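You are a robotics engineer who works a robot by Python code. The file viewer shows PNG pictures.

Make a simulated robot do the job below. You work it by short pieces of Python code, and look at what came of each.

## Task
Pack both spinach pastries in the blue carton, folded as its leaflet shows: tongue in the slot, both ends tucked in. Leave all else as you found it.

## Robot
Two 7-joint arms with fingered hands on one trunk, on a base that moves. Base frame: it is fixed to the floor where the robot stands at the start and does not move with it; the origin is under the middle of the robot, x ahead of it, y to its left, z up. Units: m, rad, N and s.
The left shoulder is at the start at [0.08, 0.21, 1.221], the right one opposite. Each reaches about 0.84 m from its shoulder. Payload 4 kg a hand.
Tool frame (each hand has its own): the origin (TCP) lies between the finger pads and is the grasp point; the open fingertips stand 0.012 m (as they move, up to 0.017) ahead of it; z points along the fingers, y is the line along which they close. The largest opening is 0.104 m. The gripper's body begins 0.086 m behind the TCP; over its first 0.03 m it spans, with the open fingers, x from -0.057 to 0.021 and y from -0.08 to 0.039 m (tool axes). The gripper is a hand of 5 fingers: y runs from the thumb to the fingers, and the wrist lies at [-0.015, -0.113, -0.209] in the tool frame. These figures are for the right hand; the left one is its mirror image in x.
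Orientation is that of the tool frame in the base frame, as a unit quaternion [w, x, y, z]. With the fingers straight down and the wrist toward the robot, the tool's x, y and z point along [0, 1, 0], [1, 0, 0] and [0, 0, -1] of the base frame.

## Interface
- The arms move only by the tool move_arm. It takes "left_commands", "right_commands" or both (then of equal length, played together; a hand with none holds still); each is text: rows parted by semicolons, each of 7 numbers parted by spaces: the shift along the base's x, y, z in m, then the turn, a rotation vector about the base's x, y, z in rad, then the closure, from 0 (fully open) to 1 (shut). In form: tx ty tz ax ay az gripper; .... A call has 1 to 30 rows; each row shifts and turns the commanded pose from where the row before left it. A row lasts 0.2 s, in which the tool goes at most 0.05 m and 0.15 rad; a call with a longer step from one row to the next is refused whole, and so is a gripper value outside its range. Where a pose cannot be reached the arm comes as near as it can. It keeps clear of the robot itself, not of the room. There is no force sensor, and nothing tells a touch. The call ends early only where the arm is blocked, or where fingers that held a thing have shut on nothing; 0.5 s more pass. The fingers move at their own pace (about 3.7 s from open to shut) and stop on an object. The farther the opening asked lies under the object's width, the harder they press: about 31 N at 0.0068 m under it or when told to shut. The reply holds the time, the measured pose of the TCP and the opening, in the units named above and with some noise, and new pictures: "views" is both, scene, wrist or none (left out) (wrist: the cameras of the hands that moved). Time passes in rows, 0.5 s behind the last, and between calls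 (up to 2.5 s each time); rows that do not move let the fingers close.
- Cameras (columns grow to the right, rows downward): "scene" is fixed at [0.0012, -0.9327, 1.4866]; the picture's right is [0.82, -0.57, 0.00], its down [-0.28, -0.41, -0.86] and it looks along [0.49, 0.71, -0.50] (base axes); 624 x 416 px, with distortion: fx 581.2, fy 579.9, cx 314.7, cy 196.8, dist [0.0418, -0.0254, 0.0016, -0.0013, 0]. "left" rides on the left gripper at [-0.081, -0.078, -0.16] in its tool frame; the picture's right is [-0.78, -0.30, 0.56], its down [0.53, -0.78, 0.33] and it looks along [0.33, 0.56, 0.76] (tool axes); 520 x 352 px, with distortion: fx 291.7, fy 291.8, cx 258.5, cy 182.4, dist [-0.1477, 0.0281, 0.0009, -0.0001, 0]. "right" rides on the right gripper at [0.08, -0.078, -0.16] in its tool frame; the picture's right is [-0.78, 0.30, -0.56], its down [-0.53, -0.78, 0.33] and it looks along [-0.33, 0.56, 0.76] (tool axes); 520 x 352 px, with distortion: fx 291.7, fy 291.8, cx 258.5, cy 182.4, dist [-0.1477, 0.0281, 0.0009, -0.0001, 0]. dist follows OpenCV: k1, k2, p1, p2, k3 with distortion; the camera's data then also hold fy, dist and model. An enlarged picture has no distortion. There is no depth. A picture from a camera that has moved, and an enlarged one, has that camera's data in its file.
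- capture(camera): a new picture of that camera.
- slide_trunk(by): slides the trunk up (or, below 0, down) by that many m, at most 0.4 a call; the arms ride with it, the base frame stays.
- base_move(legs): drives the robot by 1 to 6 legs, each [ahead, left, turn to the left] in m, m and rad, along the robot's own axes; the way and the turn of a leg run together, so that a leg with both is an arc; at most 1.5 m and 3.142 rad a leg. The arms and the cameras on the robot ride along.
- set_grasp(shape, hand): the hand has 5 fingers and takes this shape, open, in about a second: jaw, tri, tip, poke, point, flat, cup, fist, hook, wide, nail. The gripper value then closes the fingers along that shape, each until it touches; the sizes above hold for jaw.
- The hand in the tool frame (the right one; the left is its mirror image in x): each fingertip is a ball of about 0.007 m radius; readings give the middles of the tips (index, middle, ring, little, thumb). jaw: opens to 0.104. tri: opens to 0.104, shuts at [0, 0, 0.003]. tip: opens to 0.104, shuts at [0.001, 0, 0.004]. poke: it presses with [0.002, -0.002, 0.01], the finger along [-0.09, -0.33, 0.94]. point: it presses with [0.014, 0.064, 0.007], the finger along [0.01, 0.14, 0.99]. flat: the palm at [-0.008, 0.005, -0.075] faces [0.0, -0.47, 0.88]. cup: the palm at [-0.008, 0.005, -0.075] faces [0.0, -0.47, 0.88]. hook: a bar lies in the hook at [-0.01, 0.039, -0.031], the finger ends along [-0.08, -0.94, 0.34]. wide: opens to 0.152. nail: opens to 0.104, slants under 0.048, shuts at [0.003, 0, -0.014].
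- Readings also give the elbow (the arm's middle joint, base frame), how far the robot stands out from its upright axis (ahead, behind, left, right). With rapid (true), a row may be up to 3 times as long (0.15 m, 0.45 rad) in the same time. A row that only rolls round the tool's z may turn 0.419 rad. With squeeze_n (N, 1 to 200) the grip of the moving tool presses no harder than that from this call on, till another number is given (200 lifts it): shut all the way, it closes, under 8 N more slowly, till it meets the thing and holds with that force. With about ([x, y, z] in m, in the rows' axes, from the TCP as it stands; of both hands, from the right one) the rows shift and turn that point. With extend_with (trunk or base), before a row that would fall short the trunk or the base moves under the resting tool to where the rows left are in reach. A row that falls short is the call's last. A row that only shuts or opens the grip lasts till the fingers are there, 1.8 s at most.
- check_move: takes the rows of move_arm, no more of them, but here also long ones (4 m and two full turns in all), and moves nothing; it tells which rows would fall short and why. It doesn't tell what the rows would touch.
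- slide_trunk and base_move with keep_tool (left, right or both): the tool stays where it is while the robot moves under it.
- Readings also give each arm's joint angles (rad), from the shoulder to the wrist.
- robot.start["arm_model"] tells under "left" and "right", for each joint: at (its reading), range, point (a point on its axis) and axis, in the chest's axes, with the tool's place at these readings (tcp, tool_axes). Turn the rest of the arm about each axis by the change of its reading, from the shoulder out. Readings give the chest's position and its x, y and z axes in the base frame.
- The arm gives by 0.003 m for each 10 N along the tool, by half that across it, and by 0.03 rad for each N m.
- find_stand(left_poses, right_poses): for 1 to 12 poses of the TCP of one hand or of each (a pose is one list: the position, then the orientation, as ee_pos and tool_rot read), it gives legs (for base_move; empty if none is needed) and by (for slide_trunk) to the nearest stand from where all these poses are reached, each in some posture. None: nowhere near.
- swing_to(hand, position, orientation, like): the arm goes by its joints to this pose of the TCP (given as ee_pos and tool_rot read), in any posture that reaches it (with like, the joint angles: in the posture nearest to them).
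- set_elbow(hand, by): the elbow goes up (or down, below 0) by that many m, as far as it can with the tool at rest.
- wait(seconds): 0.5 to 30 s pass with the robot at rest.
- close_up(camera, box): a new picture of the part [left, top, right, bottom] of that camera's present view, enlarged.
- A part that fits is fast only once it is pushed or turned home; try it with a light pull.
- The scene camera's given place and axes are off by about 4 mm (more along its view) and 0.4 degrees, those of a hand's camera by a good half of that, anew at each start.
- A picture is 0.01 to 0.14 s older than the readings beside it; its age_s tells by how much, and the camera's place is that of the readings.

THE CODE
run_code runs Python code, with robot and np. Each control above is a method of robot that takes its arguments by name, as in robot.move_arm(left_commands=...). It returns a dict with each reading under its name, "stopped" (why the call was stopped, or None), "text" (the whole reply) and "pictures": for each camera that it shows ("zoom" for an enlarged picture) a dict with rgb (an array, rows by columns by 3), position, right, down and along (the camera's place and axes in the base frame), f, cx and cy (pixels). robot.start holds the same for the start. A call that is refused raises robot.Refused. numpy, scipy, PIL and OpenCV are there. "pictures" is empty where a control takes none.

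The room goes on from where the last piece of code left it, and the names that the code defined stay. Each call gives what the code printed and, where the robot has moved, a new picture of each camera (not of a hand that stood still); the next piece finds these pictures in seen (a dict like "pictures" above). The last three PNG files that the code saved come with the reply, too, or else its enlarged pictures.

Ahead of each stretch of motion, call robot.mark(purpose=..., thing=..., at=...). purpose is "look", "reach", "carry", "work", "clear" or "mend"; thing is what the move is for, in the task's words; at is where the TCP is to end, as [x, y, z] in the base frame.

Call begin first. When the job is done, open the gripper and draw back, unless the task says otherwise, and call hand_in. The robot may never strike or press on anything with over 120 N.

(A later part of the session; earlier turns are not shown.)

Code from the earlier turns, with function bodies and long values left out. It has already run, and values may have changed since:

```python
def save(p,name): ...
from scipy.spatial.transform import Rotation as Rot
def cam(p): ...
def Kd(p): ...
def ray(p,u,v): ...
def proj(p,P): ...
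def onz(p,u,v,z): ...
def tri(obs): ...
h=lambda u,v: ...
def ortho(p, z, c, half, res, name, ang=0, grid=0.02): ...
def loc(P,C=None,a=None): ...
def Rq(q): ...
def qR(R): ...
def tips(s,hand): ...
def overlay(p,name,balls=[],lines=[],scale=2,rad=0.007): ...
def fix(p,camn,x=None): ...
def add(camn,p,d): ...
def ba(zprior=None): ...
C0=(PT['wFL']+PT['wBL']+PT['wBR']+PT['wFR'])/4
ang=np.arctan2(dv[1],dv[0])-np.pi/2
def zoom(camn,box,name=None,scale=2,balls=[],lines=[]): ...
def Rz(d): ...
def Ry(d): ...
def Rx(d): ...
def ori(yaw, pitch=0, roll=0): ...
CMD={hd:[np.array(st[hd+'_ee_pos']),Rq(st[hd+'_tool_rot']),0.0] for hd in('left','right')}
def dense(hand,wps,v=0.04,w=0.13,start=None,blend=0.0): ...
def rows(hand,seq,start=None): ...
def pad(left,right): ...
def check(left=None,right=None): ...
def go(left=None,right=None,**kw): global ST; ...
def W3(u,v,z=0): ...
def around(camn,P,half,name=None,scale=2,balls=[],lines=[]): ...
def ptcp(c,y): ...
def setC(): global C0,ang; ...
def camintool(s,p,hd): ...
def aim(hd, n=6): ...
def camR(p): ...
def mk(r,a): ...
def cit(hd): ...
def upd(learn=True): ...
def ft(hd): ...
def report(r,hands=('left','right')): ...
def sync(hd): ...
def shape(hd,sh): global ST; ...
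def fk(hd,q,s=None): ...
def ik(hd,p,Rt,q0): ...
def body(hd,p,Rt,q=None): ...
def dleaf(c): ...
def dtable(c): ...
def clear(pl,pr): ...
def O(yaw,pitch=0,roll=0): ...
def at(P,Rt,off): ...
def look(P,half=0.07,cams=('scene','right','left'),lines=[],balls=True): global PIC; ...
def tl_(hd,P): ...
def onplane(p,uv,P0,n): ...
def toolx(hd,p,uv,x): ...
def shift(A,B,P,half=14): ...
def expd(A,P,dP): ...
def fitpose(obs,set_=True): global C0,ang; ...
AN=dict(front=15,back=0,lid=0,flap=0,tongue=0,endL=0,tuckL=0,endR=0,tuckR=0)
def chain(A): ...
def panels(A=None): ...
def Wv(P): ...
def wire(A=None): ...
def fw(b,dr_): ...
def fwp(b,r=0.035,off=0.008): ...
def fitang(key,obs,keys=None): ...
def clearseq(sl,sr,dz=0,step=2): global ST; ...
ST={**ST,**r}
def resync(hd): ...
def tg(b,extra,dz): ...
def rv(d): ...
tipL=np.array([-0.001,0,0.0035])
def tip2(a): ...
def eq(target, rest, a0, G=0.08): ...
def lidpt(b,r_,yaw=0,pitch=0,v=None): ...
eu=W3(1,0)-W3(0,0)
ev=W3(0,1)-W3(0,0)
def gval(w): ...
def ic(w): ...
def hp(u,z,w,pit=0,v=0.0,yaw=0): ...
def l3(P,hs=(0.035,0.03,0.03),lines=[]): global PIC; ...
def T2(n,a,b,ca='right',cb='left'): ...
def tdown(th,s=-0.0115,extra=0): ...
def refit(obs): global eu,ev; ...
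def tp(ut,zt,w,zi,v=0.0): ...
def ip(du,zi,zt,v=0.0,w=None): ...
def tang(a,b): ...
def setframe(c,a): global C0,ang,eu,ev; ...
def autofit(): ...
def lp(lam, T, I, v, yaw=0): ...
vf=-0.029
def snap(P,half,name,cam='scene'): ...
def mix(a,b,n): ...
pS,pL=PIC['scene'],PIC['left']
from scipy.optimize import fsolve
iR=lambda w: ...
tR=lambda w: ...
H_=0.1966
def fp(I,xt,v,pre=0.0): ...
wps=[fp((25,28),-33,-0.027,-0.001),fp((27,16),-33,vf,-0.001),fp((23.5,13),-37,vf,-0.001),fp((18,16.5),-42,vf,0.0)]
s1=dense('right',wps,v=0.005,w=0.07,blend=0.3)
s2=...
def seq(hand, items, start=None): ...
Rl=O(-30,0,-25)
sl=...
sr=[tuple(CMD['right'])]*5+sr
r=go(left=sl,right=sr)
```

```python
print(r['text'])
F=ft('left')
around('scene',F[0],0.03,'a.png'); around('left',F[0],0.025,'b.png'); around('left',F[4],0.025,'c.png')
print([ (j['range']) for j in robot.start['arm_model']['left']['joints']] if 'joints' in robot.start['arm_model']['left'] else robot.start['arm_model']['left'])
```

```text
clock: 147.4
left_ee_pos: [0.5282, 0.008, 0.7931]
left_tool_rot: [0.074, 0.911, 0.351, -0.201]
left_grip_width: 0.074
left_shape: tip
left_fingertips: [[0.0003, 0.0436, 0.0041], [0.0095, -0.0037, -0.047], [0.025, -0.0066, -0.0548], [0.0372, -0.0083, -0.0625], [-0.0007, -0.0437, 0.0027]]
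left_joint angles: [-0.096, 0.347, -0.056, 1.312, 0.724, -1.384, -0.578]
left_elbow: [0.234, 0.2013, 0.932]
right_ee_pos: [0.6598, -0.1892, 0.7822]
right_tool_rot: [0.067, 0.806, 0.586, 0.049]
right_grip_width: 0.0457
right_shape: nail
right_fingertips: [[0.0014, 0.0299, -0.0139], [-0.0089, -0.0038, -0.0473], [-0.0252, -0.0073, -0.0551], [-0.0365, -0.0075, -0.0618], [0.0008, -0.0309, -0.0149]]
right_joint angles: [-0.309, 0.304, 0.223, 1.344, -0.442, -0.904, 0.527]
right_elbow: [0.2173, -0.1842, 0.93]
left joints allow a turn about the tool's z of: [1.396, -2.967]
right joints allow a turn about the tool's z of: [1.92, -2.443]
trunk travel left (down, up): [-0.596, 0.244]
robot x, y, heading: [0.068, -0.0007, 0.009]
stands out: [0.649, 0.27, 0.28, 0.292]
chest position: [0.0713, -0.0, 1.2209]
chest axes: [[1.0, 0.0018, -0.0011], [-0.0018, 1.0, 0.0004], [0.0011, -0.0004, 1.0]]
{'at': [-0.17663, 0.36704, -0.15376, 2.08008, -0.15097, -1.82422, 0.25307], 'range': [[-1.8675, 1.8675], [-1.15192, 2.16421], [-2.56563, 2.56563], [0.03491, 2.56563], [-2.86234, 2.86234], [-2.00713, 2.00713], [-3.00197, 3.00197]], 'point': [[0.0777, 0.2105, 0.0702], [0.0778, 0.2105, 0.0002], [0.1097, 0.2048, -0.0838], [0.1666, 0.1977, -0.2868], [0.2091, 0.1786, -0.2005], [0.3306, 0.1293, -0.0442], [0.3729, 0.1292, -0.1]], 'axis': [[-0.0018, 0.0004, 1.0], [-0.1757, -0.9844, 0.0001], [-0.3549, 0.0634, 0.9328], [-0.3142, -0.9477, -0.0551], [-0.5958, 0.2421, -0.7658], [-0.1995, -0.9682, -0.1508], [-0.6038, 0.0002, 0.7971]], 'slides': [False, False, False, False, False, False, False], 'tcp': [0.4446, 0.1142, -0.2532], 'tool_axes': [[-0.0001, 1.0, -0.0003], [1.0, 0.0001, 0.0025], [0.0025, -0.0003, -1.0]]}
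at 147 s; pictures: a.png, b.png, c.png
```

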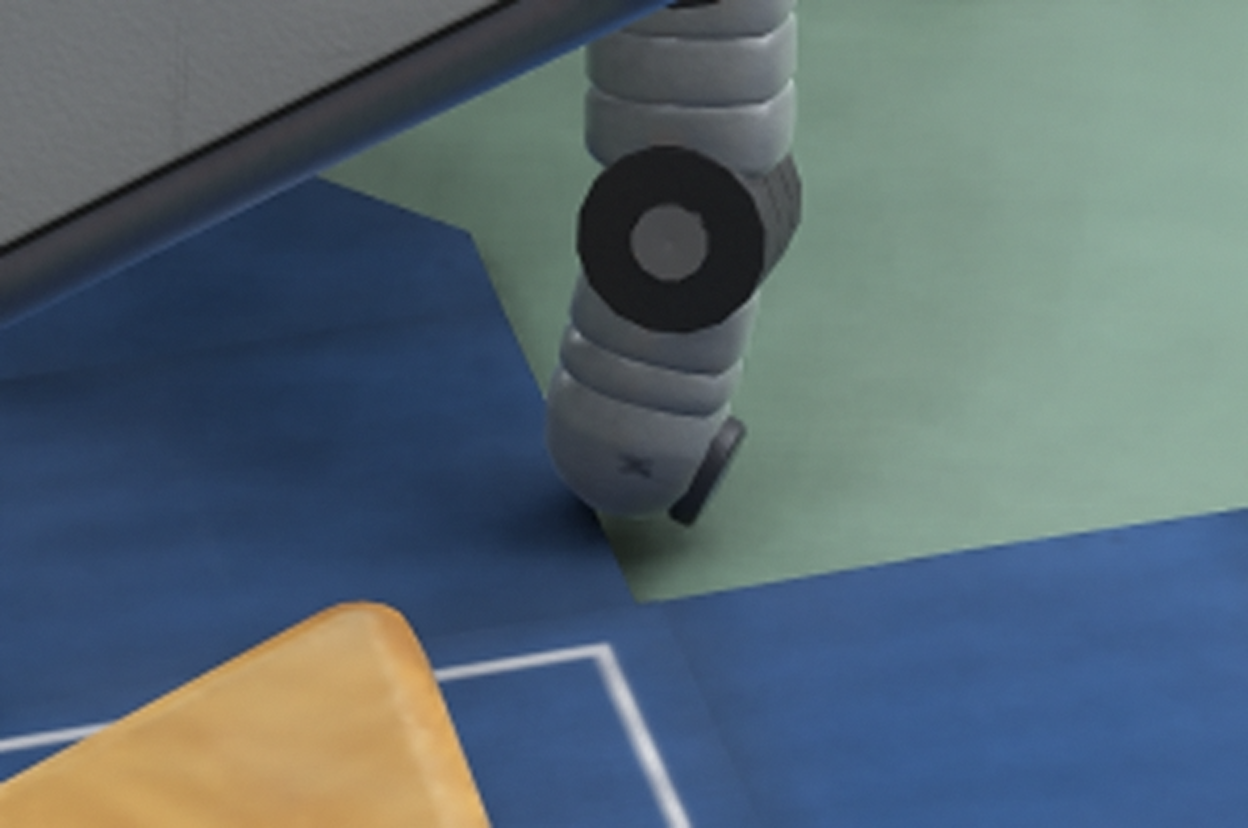

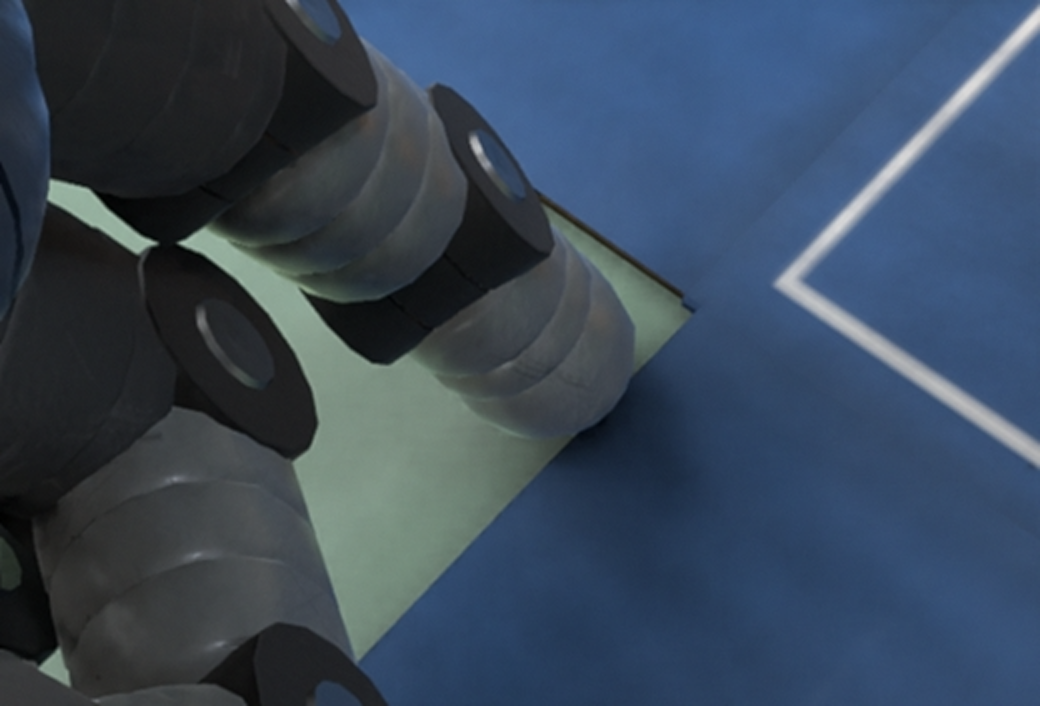

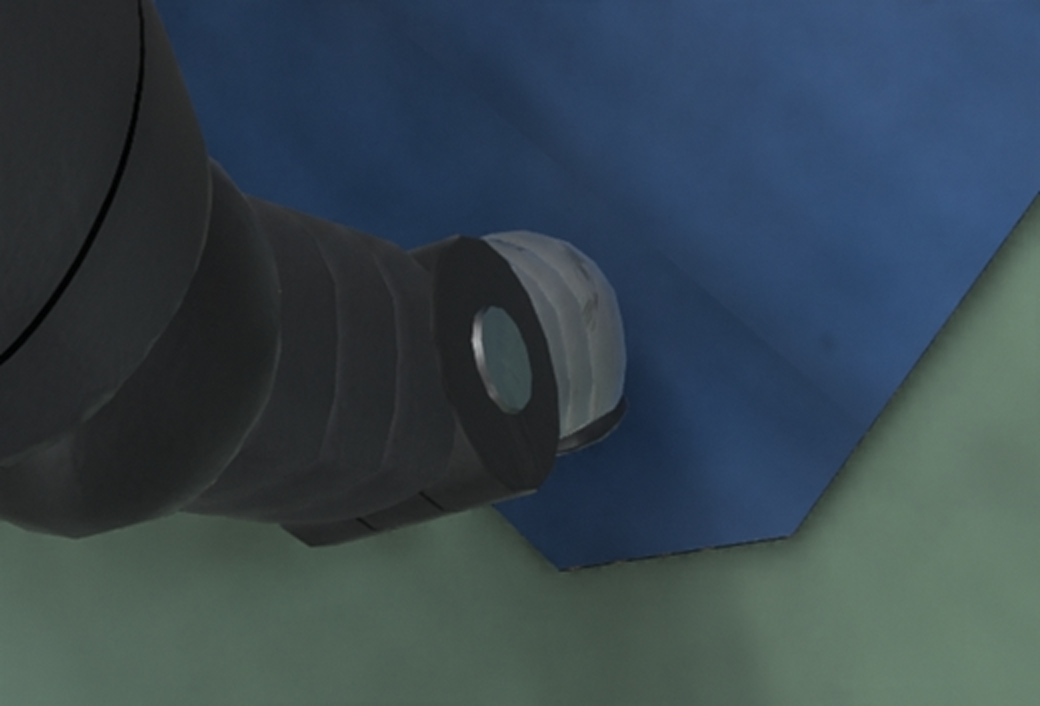

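```python
sl=seq('left',[([(CMD['left'][0]+[0,0,0.018]+0.004*ev,None,None)],0.008,0.05,0)])
th=CMD['right'][0]+CMD['right'][1].apply(tR(0.045)); Rn=Rot.from_euler('z',7,degrees=True)*CMD['right'][1]
sr=seq('right',[([(CMD['right'][0]-[0,0,0.001],None,None)],0.003,0.05,3),([(at(th+0.032*eu+0.015*ev-[0,0,0.001],Rn,tR(0.045)),Rn,None)],0.006,0.05,0)])
clearseq(sl,sr,step=4); check(left=sl,right=sr)
robot.mark(purpose='mend',thing='blue carton',at=[float(x) for x in sr[-1][0]])
r=go(left=sl,right=sr)
_C=C0.copy(); setframe(C0+0.031*eu-0.001*ev,ang+np.radians(6.5)); autofit(); autofit()
print([ (loc(p)*1000).round(1) for p in ft('right')[[0,4]]],[ (loc(p)*1000).round(1) for p in ft('left')[[0,4]]],ST['left_fingertips'])
AN.update(lid=0,flap=50,tongue=73)
l3(W3(0.09,0,0.015),(0.14,0,0),lines=wire())
```

```text
0 | [-0.1  0.3 -0.1  1.3  0.7 -1.4 -0.6] e0.000 leaf 0.065 tab 0.052 | [-0.3  0.3  0.2  1.3 -0.4 -0.9  0.5] e0.000 leaf 0.146 tab 0.058 | btw 0.059 8 0
 4 | [-0.1  0.4 -0.1  1.3  0.7 -1.4 -0.6] e0.000 leaf 0.069 tab 0.064 | [-0.3  0.3  0.2  1.3 -0.4 -0.9  0.5] e0.000 leaf 0.144 tab 0.058 | btw 0.055 8 0
 8 | [-0.1  0.4 -0.1  1.3  0.7 -1.4 -0.6] e0.000 leaf 0.069 tab 0.064 | [-0.3  0.4  0.2  1.2 -0.4 -0.8  0.4] e0.000 leaf 0.138 tab 0.058 | btw 0.059 8 0
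10 | [-0.1  0.4 -0.1  1.3  0.7 -1.4 -0.6] e0.000 leaf 0.069 tab 0.064 | [-0.2  0.4  0.2  1.2 -0.3 -0.8  0.3] e0.000 leaf 0.134 tab 0.058 | btw 0.062 8 0
11 rows: every row is in reach
left fingertips at the last pose, as now bent (base frame): [[0.556, -0.023, 0.801], [0.546, 0.033, 0.843], [0.557, 0.047, 0.843], [0.567, 0.057, 0.845], [0.497, 0.043, 0.801]]
right fingertips at the last pose, as now bent (base frame): [[0.723, -0.186, 0.798], [0.682, -0.188, 0.825], [0.675, -0.203, 0.833], [0.671, -0.214, 0.839], [0.664, -0.174, 0.789]]
left pos [0.5276 0.0126 0.8051] err mm [-0.2  1.5  0.9] rot [-0.001 -0.008  0.001] w 0.0739 q [-0.09  0.34 -0.05  1.36  0.73 -1.41 -0.57]
right pos [ 0.6964 -0.1813  0.7795] err mm [ 1.2 -0.2 -0. ] rot [-0.003  0.004 -0.002] w 0.0449 q [-0.25  0.41  0.21  1.21 -0.33 -0.83  0.34]
moved (u,v) mm [31. -1.] turn 6.5
[ 0.507  -0.1074  0.7825] -11.81
score 39.925006218224176
moved (u,v) mm [-22.8   3.4] turn -4.7
[ 0.4854 -0.0994  0.7825] -16.5
score 39.80715623176878
moved (u,v) mm [-0. -0.] turn 0.04
[ 0.4854 -0.0994  0.7825] -16.46
[array([252.6, -14.8,  15.6]), array([193.7, -20.8,   7.7])] [array([45.2, 95.4, 19.1]), array([-29. , 140.9,  19.6])] [[0.0003, 0.0436, 0.0041], [0.0095, -0.0037, -0.047], [0.025, -0.0066, -0.0548], [0.0372, -0.0083, -0.0625], [-0.0002, -0.0434, 0.0032]]
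at 150 s; pictures: scene, right, left, d.png, a.png
```

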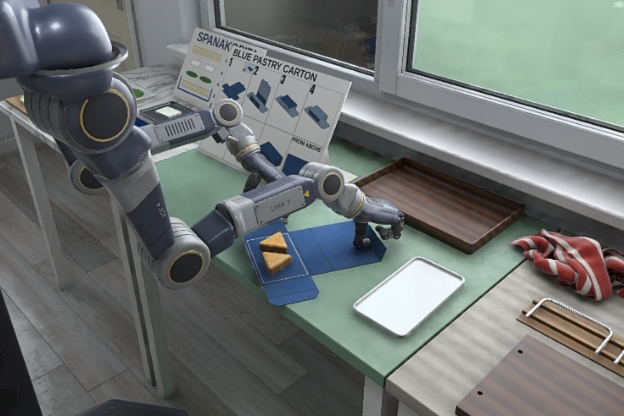

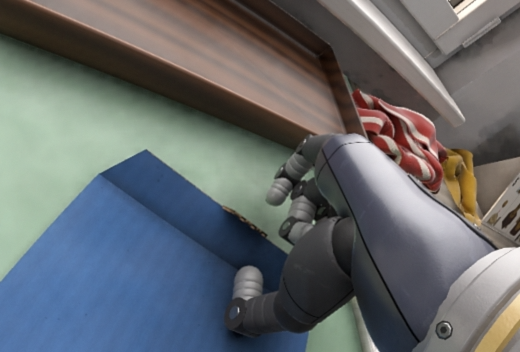

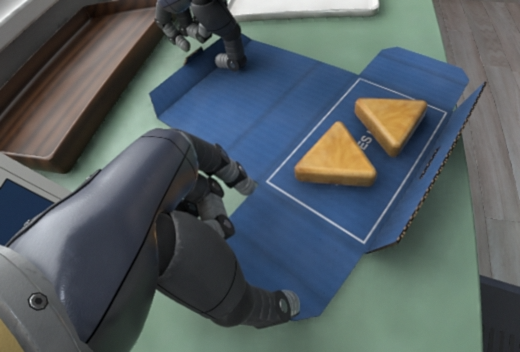

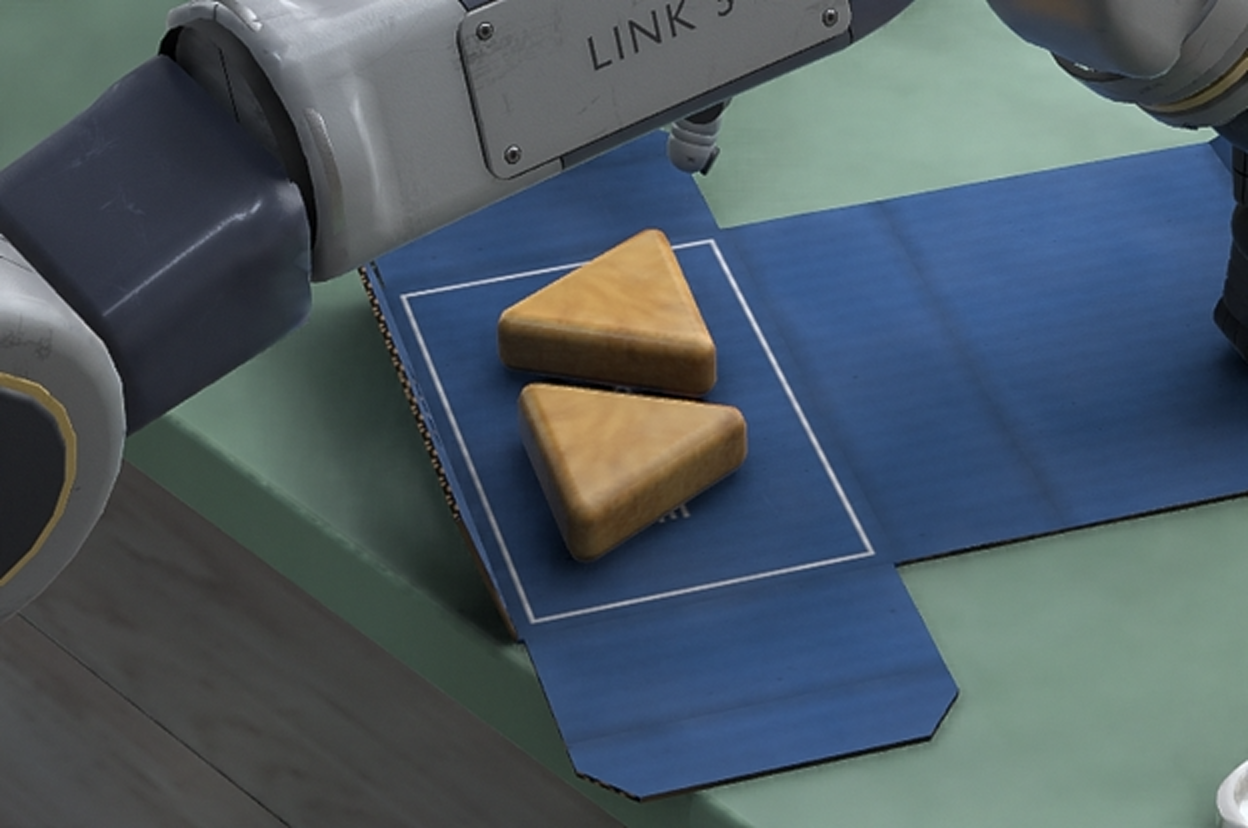

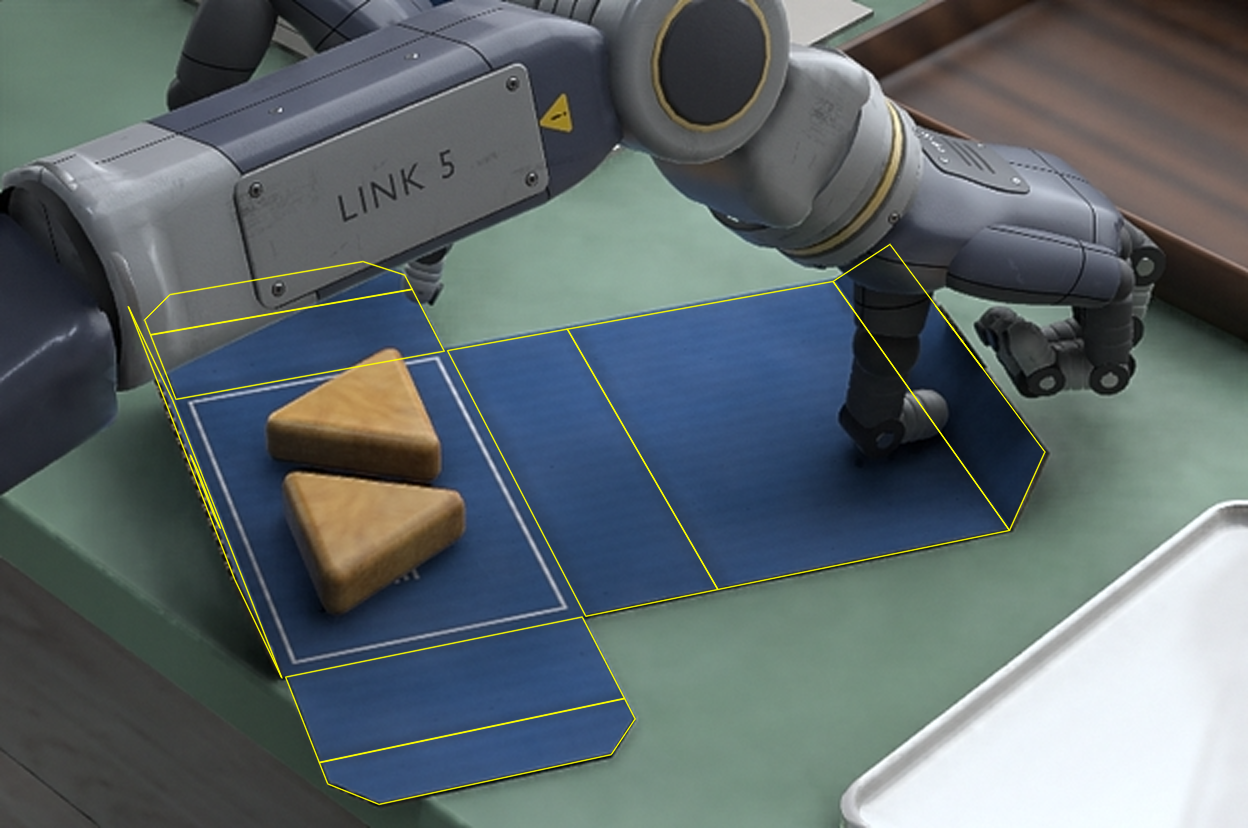

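```python
P=CMD['right'][0]+CMD['right'][1].apply([-0.008,0.018,-0.028])
l3(P,(0.04,0.035,0.04))
print(ST['right_fingertips'])
```

```text
[[0.0014, 0.0299, -0.0139], [-0.0089, -0.0038, -0.0473], [-0.0252, -0.0073, -0.0551], [-0.0365, -0.0075, -0.0618], [0.0008, -0.0298, -0.0157]]
at 150 s; pictures: a.png, b.png, c.png
```

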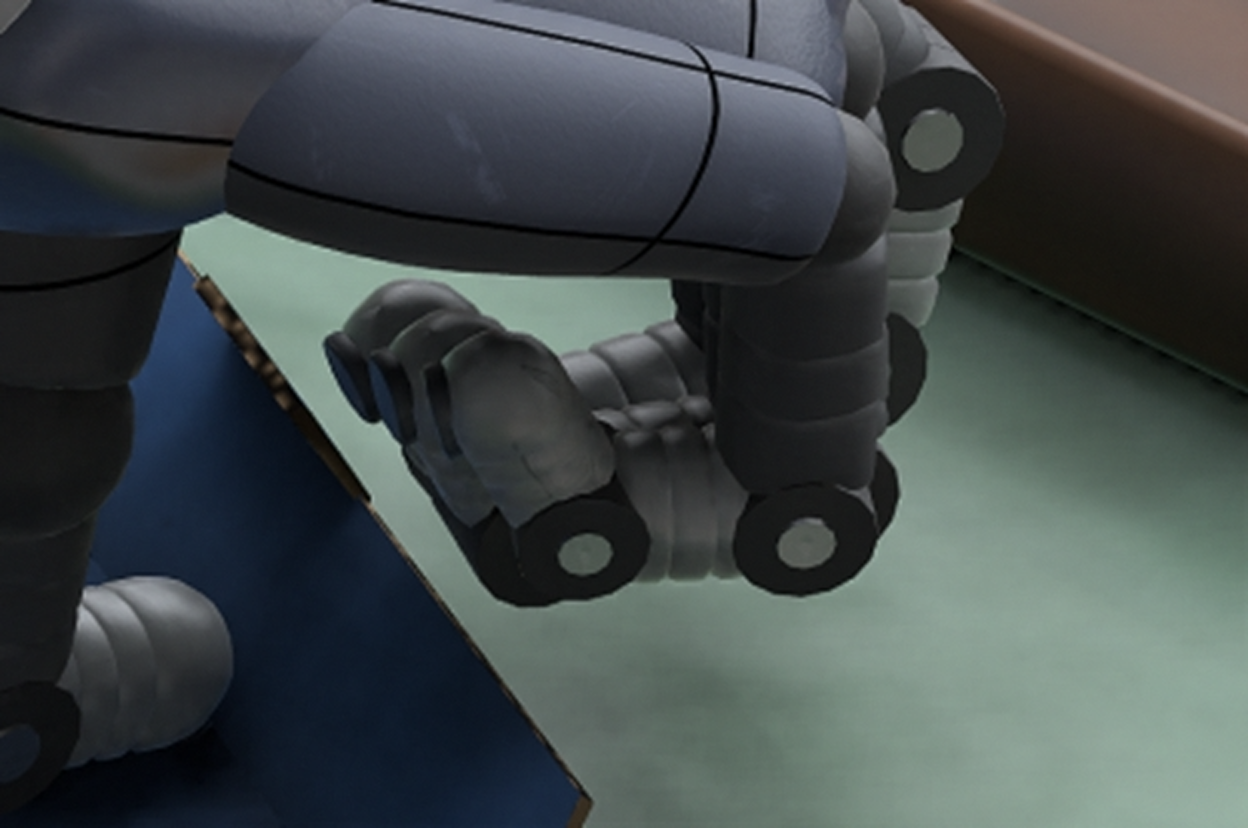

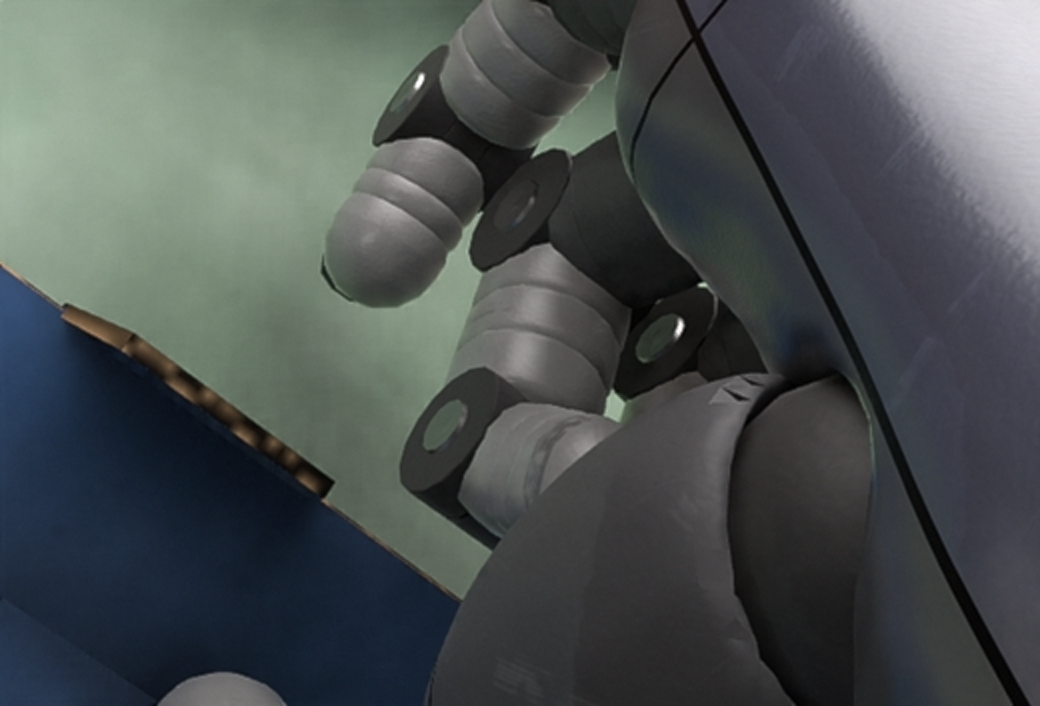

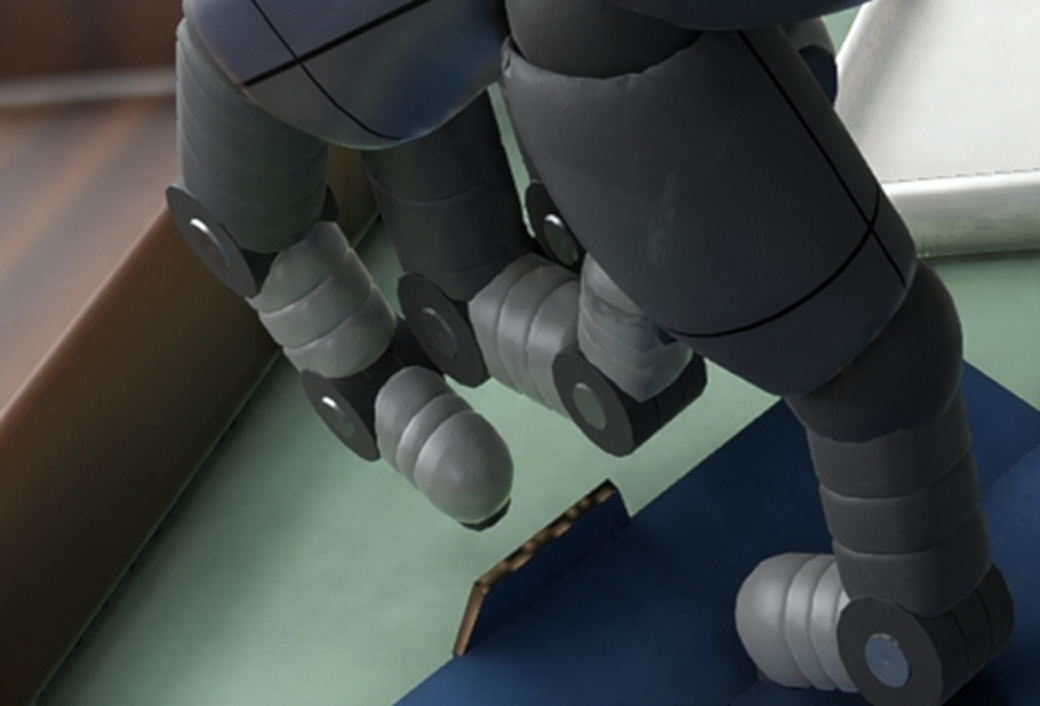

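```python
T2('mDIP',(443,425),(587,405)); T2('mPIP',(514,205),(438,331)); T2('iDIP',(407,92),(338,416)); T2('rPIP',(658,338),(560,238)); T2('ball',(385,250),(463,470)); T2('nail',(332,285),(478,527))
tang(T2('baseL',(65,312),(459,654)),T2('tipL',(130,345),(479,585)))
```

```text
mDIP [ 0.2165 -0.0159  0.0348] [0.0008, 0.0008] tool [ 0.0036 -0.0012 -0.0385]
mPIP [ 0.2406 -0.0133  0.0407] [0.0006, 0.0006] tool [ 0.004   0.0236 -0.0402]
iDIP [ 0.2547 -0.0021  0.032 ] [0.0003, 0.0003] tool [ 0.0138  0.037  -0.0291]
rPIP [ 0.2357 -0.0324  0.0434] [0.001, 0.001] tool [-0.0145  0.0175 -0.0441]
ball [ 0.2446 -0.0112  0.0214] [0.0002, 0.0002] tool [ 0.0057  0.0246 -0.0206]
nail [ 0.2426 -0.0095  0.0147] [0.0004, 0.0004] tool [ 0.0077  0.0216 -0.0142]
baseL [0.211  0.0181 0.0225] [0.0004, 0.0004] tool [ 0.038  -0.0056 -0.0268]
tipL [0.2045 0.0147 0.0322] [0.0003, 0.0003] tool [ 0.0353 -0.0107 -0.0374]
angle 123.7 len 0.0116
at 150 s; pictures: none, as the robot has not moved
```

```python
sr=seq('right',[([(CMD['right'][0]+0.016*eu+0.007*ev+[0,0,0.001],None,None)],0.005,0.05,0)])
robot.mark(purpose='mend',thing='blue carton',at=[float(x) for x in sr[-1][0]])
r=go(right=sr)
setframe(C0+0.015*eu,ang+np.radians(2.5)); autofit()
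def tips(): print('R',[ (loc(p)*1000).round(1) for p in ft('right')[[0,4]]],'L',[ (loc(p)*1000).round(1) for p in ft('left')[[0,4]]])
tips()
```

```text
right pos [ 0.713  -0.1791  0.7801] err mm [ 0.4 -0.2 -0.4] rot [-0.003  0.005 -0.002] w 0.0458 q [-0.24  0.47  0.21  1.13 -0.34 -0.81  0.34]
moved (u,v) mm [15.  0.] turn 2.5
[ 0.4997 -0.1037  0.7825] -13.96
score 39.663147727438535
moved (u,v) mm [-1.  -0.3] turn -0.61
[ 0.4987 -0.1037  0.7825] -14.58
R [array([253.4, -16.1,  16.2]), array([194. , -20. ,   7.9])] L [array([34.2, 94.7, 19. ]), array([-38.4, 142.6,  19.5])]
at 151 s; pictures: scene, right, d.png
```

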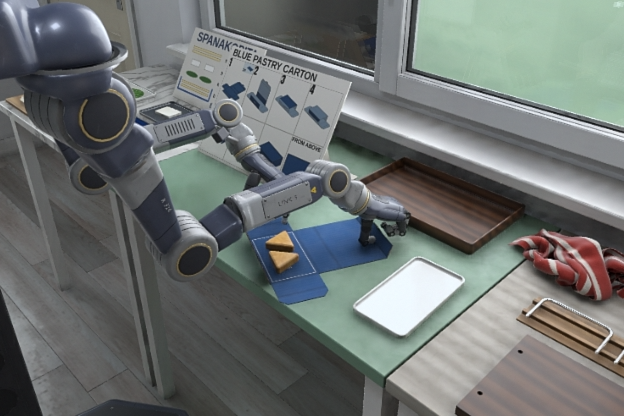

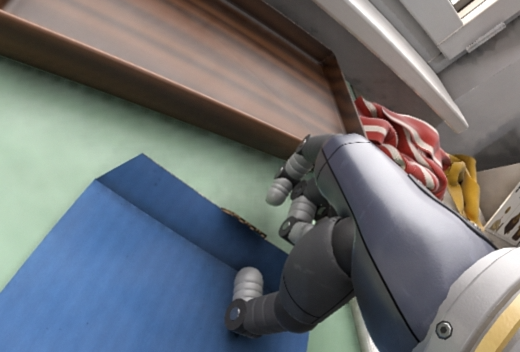

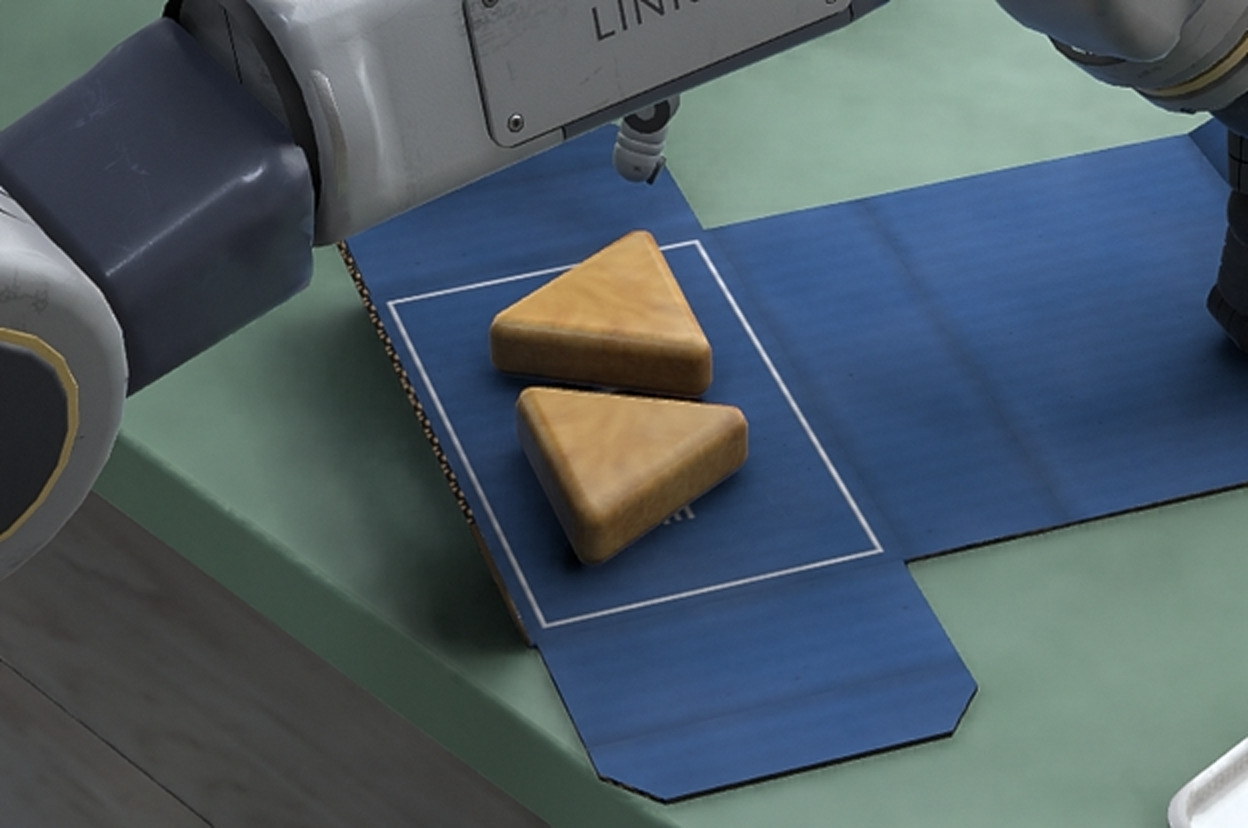

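```python
Rl=O(-30,-1.5,-25)
sl=seq('left',[([(at(W3(0.000,0.1135,0.016),Rl,tipL),Rl,None)],0.005,0.05,1),([(at(W3(0.000,0.1135,0.0005),Rl,tipL),Rl,None)],0.006,0.05,1)])
g45=CMD['right'][2]
sr=seq('right',[([lp(3,(-10,7.9),(49.5,15),-0.024),lp(3,(-33,7.9),(26.5,15),vf)],0.006,0.05,0),([lp(3,(-37,7.9),(22.5,15),vf)],0.002,0.05,0)])
sr=[tuple(CMD['right'])]*len(sl)+[(p,R_,g45) for p,R_,g in sr]
clearseq(sl,sr,step=4); check(left=sl,right=sr)
robot.mark(purpose='reach',thing='flap of the blue carton',at=[float(x) for x in sr[-1][0]])
r=go(left=sl,right=sr)
autofit(); tips(); print(ST['left_fingertips'],ST['right_fingertips'])
AN.update(lid=3,flap=52,tongue=73)
l3(W3(0.19,-0.02,0.02),(0.05,0.045,0.05),lines=wire())
```

```text
0 | [-0.1  0.3 -0.1  1.3  0.7 -1.4 -0.5] e0.000 leaf 0.068 tab 0.063 | [-0.2  0.5  0.2  1.1 -0.3 -0.8  0.3] e0.000 leaf 0.124 tab 0.059 | btw 0.066 8 0
 4 | [-0.1  0.3 -0.1  1.3  0.7 -1.4 -0.5] e0.000 leaf 0.063 tab 0.051 | [-0.2  0.5  0.2  1.1 -0.3 -0.8  0.3] e0.000 leaf 0.124 tab 0.059 | btw 0.071 8 0
 8 | [-0.1  0.3 -0.1  1.3  0.7 -1.4 -0.5] e0.000 leaf 0.060 tab 0.045 | [-0.3  0.4  0.2  1.2 -0.4 -0.8  0.4] e0.000 leaf 0.126 tab 0.063 | btw 0.071 8 0
12 | [-0.1  0.3 -0.1  1.3  0.7 -1.4 -0.5] e0.000 leaf 0.060 tab 0.045 | [-0.3  0.4  0.2  1.3 -0.4 -0.8  0.5] e0.000 leaf 0.139 tab 0.062 | btw 0.063 8 0
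14 | [-0.1  0.3 -0.1  1.3  0.7 -1.4 -0.5] e0.000 leaf 0.060 tab 0.045 | [-0.3  0.3  0.2  1.3 -0.4 -0.9  0.5] e0.000 leaf 0.140 tab 0.062 | btw 0.062 8 0
15 rows: every row is in reach
left fingertips at the last pose, as now bent (base frame): [[0.559, -0.024, 0.781], [0.547, 0.03, 0.824], [0.557, 0.045, 0.825], [0.566, 0.055, 0.826], [0.497, 0.038, 0.783]]
right fingertips at the last pose, as now bent (base frame): [[0.703, -0.187, 0.804], [0.662, -0.187, 0.83], [0.654, -0.201, 0.837], [0.648, -0.212, 0.844], [0.645, -0.172, 0.793]]
left pos [0.5289 0.0072 0.7926] err mm [-0.1 -0.6  6.9] rot [-0.025 -0.022 -0.006] w 0.0735 q [-0.1   0.33 -0.05  1.33  0.73 -1.35 -0.56]
right pos [ 0.6761 -0.181   0.7846] err mm [-0.2 -0.1  0.1] rot [-0.007 -0.004  0.   ] w 0.0457 q [-0.29  0.34  0.21  1.3  -0.42 -0.85  0.47]
score 39.31337723485088
moved (u,v) mm [ 1.6 -0.1] turn -0.11
[ 0.5002 -0.1042  0.7825] -14.69
R [array([216.2, -28.1,  21.6]), array([157. , -28.7,  11.4])] L [array([35.4, 91.2,  7. ]), array([-39.9, 136.7,   7. ])]
[[-0.0003, 0.043, 0.0041], [0.0095, -0.0037, -0.047], [0.025, -0.0066, -0.0548], [0.0372, -0.0083, -0.0625], [-0.0003, -0.045, 0.0032]] [[0.0014, 0.0299, -0.0139], [-0.0089, -0.0038, -0.0473], [-0.0252, -0.0073, -0.0551], [-0.0365, -0.0075, -0.0618], [0.001, -0.0302, -0.0153]]
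at 155 s; pictures: scene, right, left, a.png, b.png, c.png
```

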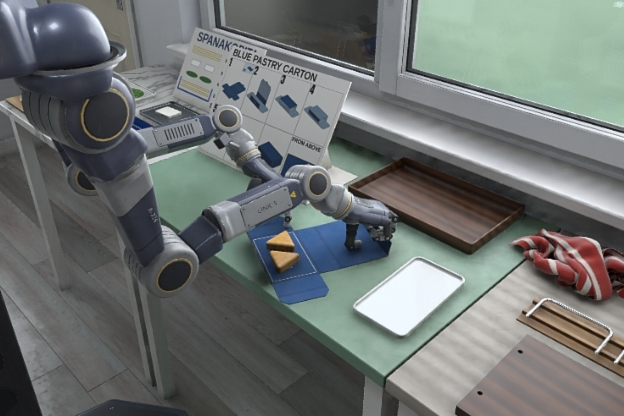

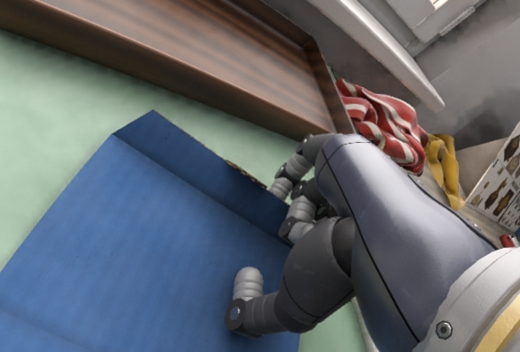

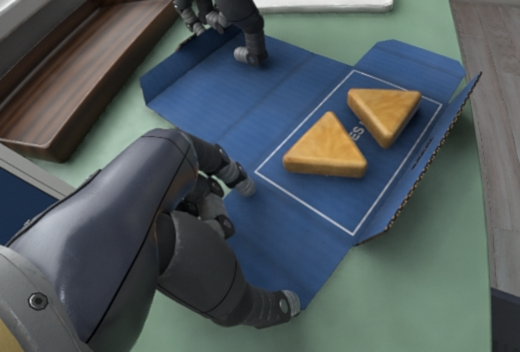

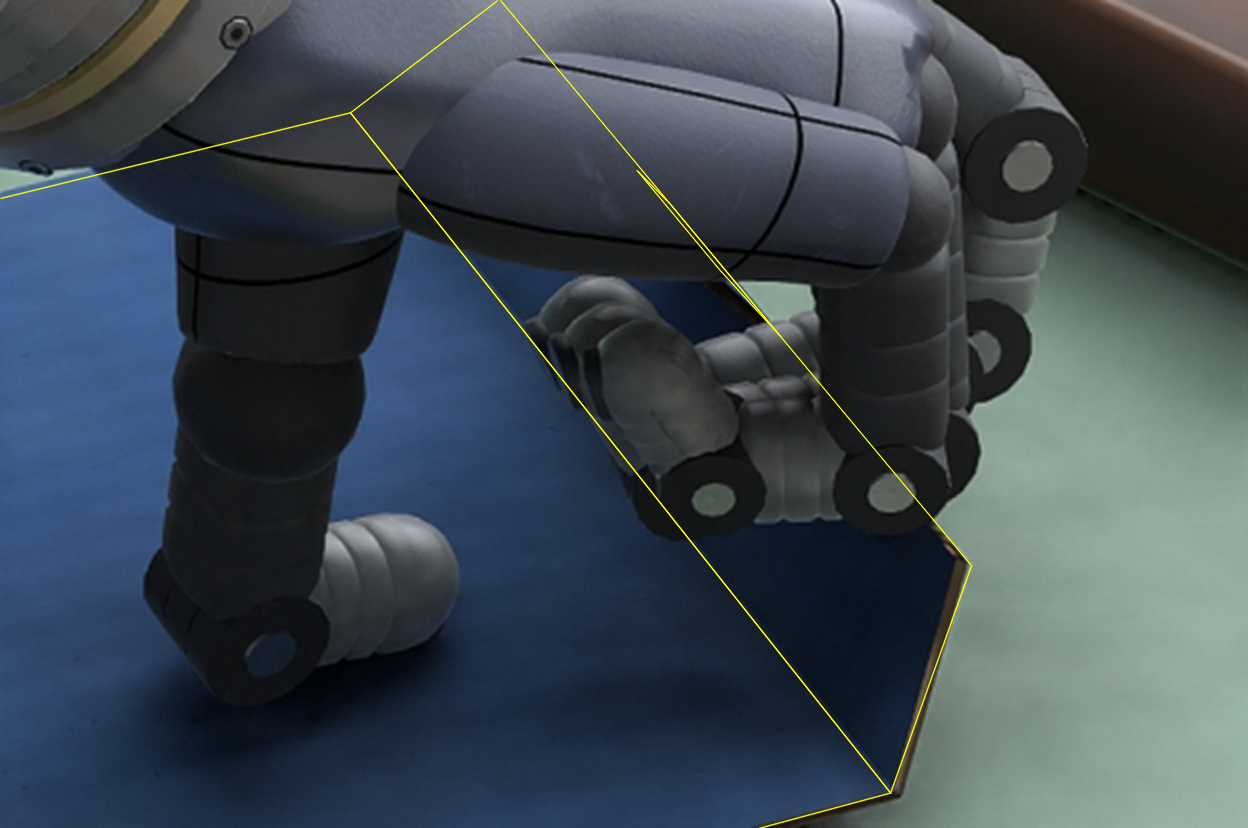

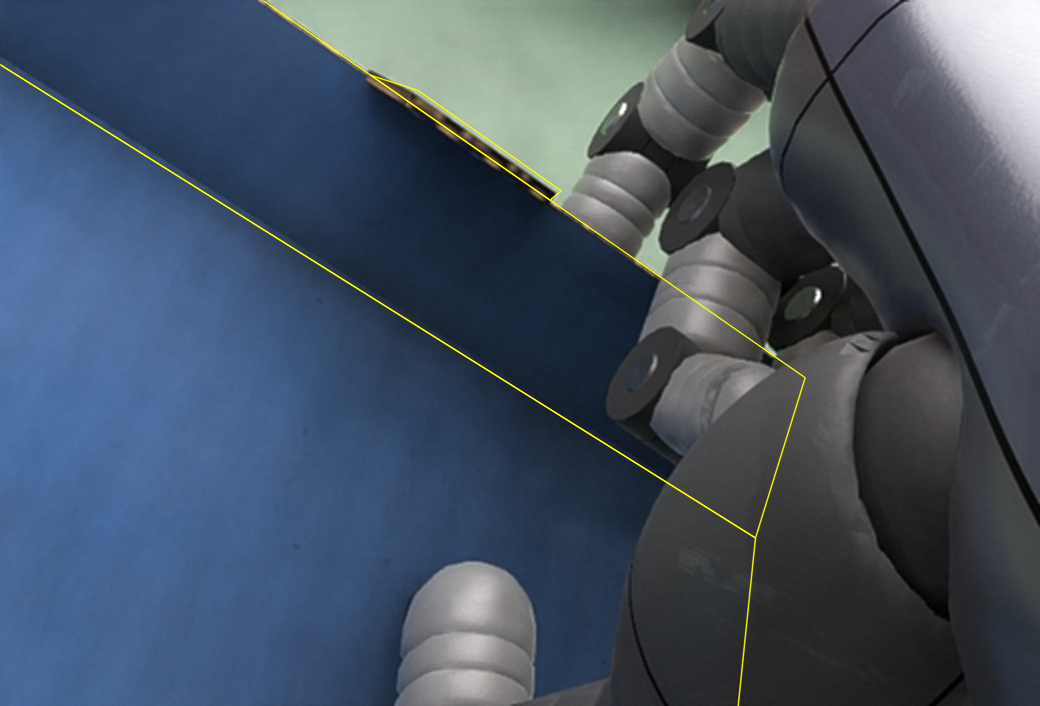

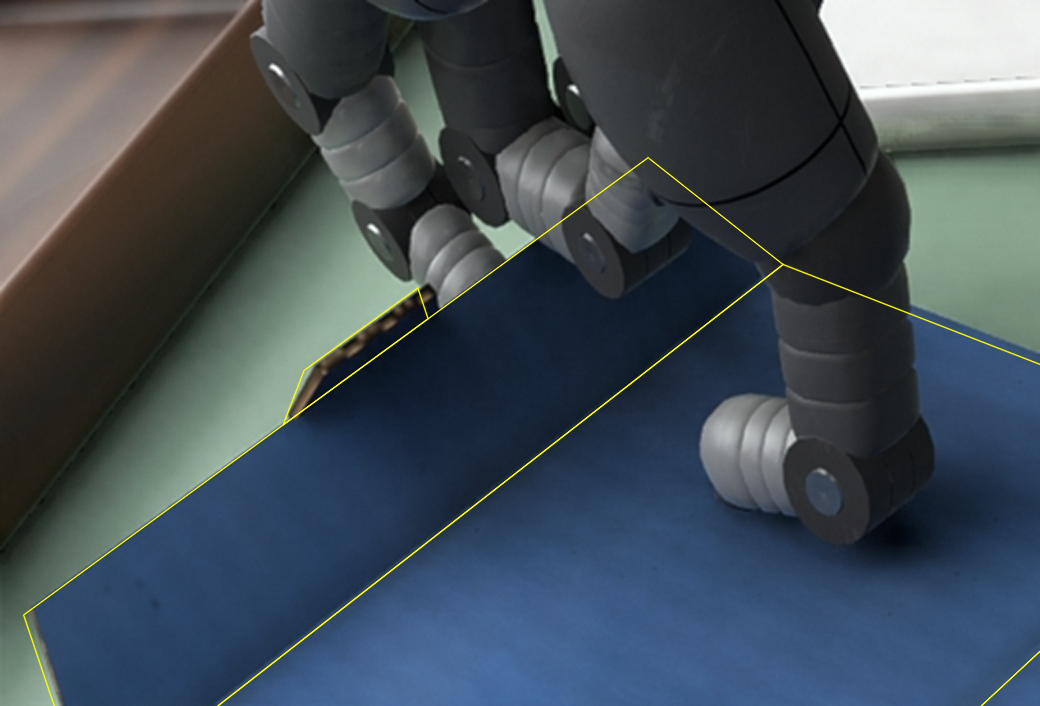

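```python
sr=seq('right',[([fp((18.5,16.5),-41,vf,0.004)],0.003,0.05,1),([fp((13,19.8),-41,vf,0.005),fp((8,21.2),-41,vf,0.005),fp((0,22.2),-41,vf,0.005)],0.0016,0.04,0)]); print()
sr=[(p,R_,g45 if i<4 else g) for i,(p,R_,g) in enumerate(sr)]
clearseq(None,sr,step=4); check(right=sr)
robot.mark(purpose='work',thing='flap of the blue carton',at=[float(x) for x in sr[-1][0]])
r=go(right=sr)
autofit(); tips(); print(ST['right_fingertips'])
AN.update(lid=0,flap=108,tongue=73)
l3(W3(0.185,-0.02,0.015),(0.05,0.045,0.05),lines=wire())
```

```text
pitch 10.1 w 44.5 | pitch 13.3 w 39.5 | pitch 15.4 w 34.7 | pitch 18.3 w 27.0 | 
 0 | [-0.1  0.3 -0.1  1.3  0.7 -1.3 -0.5] e0.000 leaf 0.060 tab 0.045 | [-0.3  0.3  0.2  1.3 -0.4 -0.8  0.5] e0.000 leaf 0.140 tab 0.060 | btw 0.061 8 0
 4 | [-0.1  0.3 -0.1  1.3  0.7 -1.3 -0.5] e0.000 leaf 0.060 tab 0.045 | [-0.3  0.3  0.2  1.3 -0.4 -0.8  0.5] e0.000 leaf 0.140 tab 0.054 | btw 0.055 8 0
 8 | [-0.1  0.3 -0.1  1.3  0.7 -1.3 -0.5] e0.000 leaf 0.060 tab 0.045 | [-0.3  0.3  0.2  1.3 -0.5 -0.7  0.6] e0.000 leaf 0.145 tab 0.051 | btw 0.046 8 0
 9 | [-0.1  0.3 -0.1  1.3  0.7 -1.3 -0.5] e0.000 leaf 0.060 tab 0.045 | [-0.3  0.2  0.2  1.3 -0.6 -0.7  0.6] e0.000 leaf 0.146 tab 0.050 | btw 0.044 8 0
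10 rows: every row is in reach
right fingertips at the last pose, as now bent (base frame): [[0.692, -0.186, 0.803], [0.648, -0.185, 0.824], [0.639, -0.199, 0.83], [0.632, -0.21, 0.837], [0.635, -0.171, 0.785]]
right pos [ 0.6702 -0.1829  0.785 ] err mm [ 2.5 -2.8  4.4] rot [ 0.004  0.001 -0.003] w 0.0285 q [-0.33  0.24  0.21  1.34 -0.54 -0.71  0.62]
score 39.49334259046802
moved (u,v) mm [-1.6  1. ] turn -0.97
[ 0.4989 -0.1028  0.7825] -15.65
R [array([204.1, -28.6,  22.3]), array([163.8, -29.2,  12.6])] L [array([36.3, 92.8,  5.9]), array([-39.9, 136.7,   6.7])]
[[0.0022, 0.0229, -0.0133], [-0.0089, -0.0038, -0.0473], [-0.025, -0.0069, -0.0564], [-0.0361, -0.008, -0.062], [0.0021, -0.0184, -0.0166]]
at 157 s; pictures: scene, right, a.png, b.png, c.png
```

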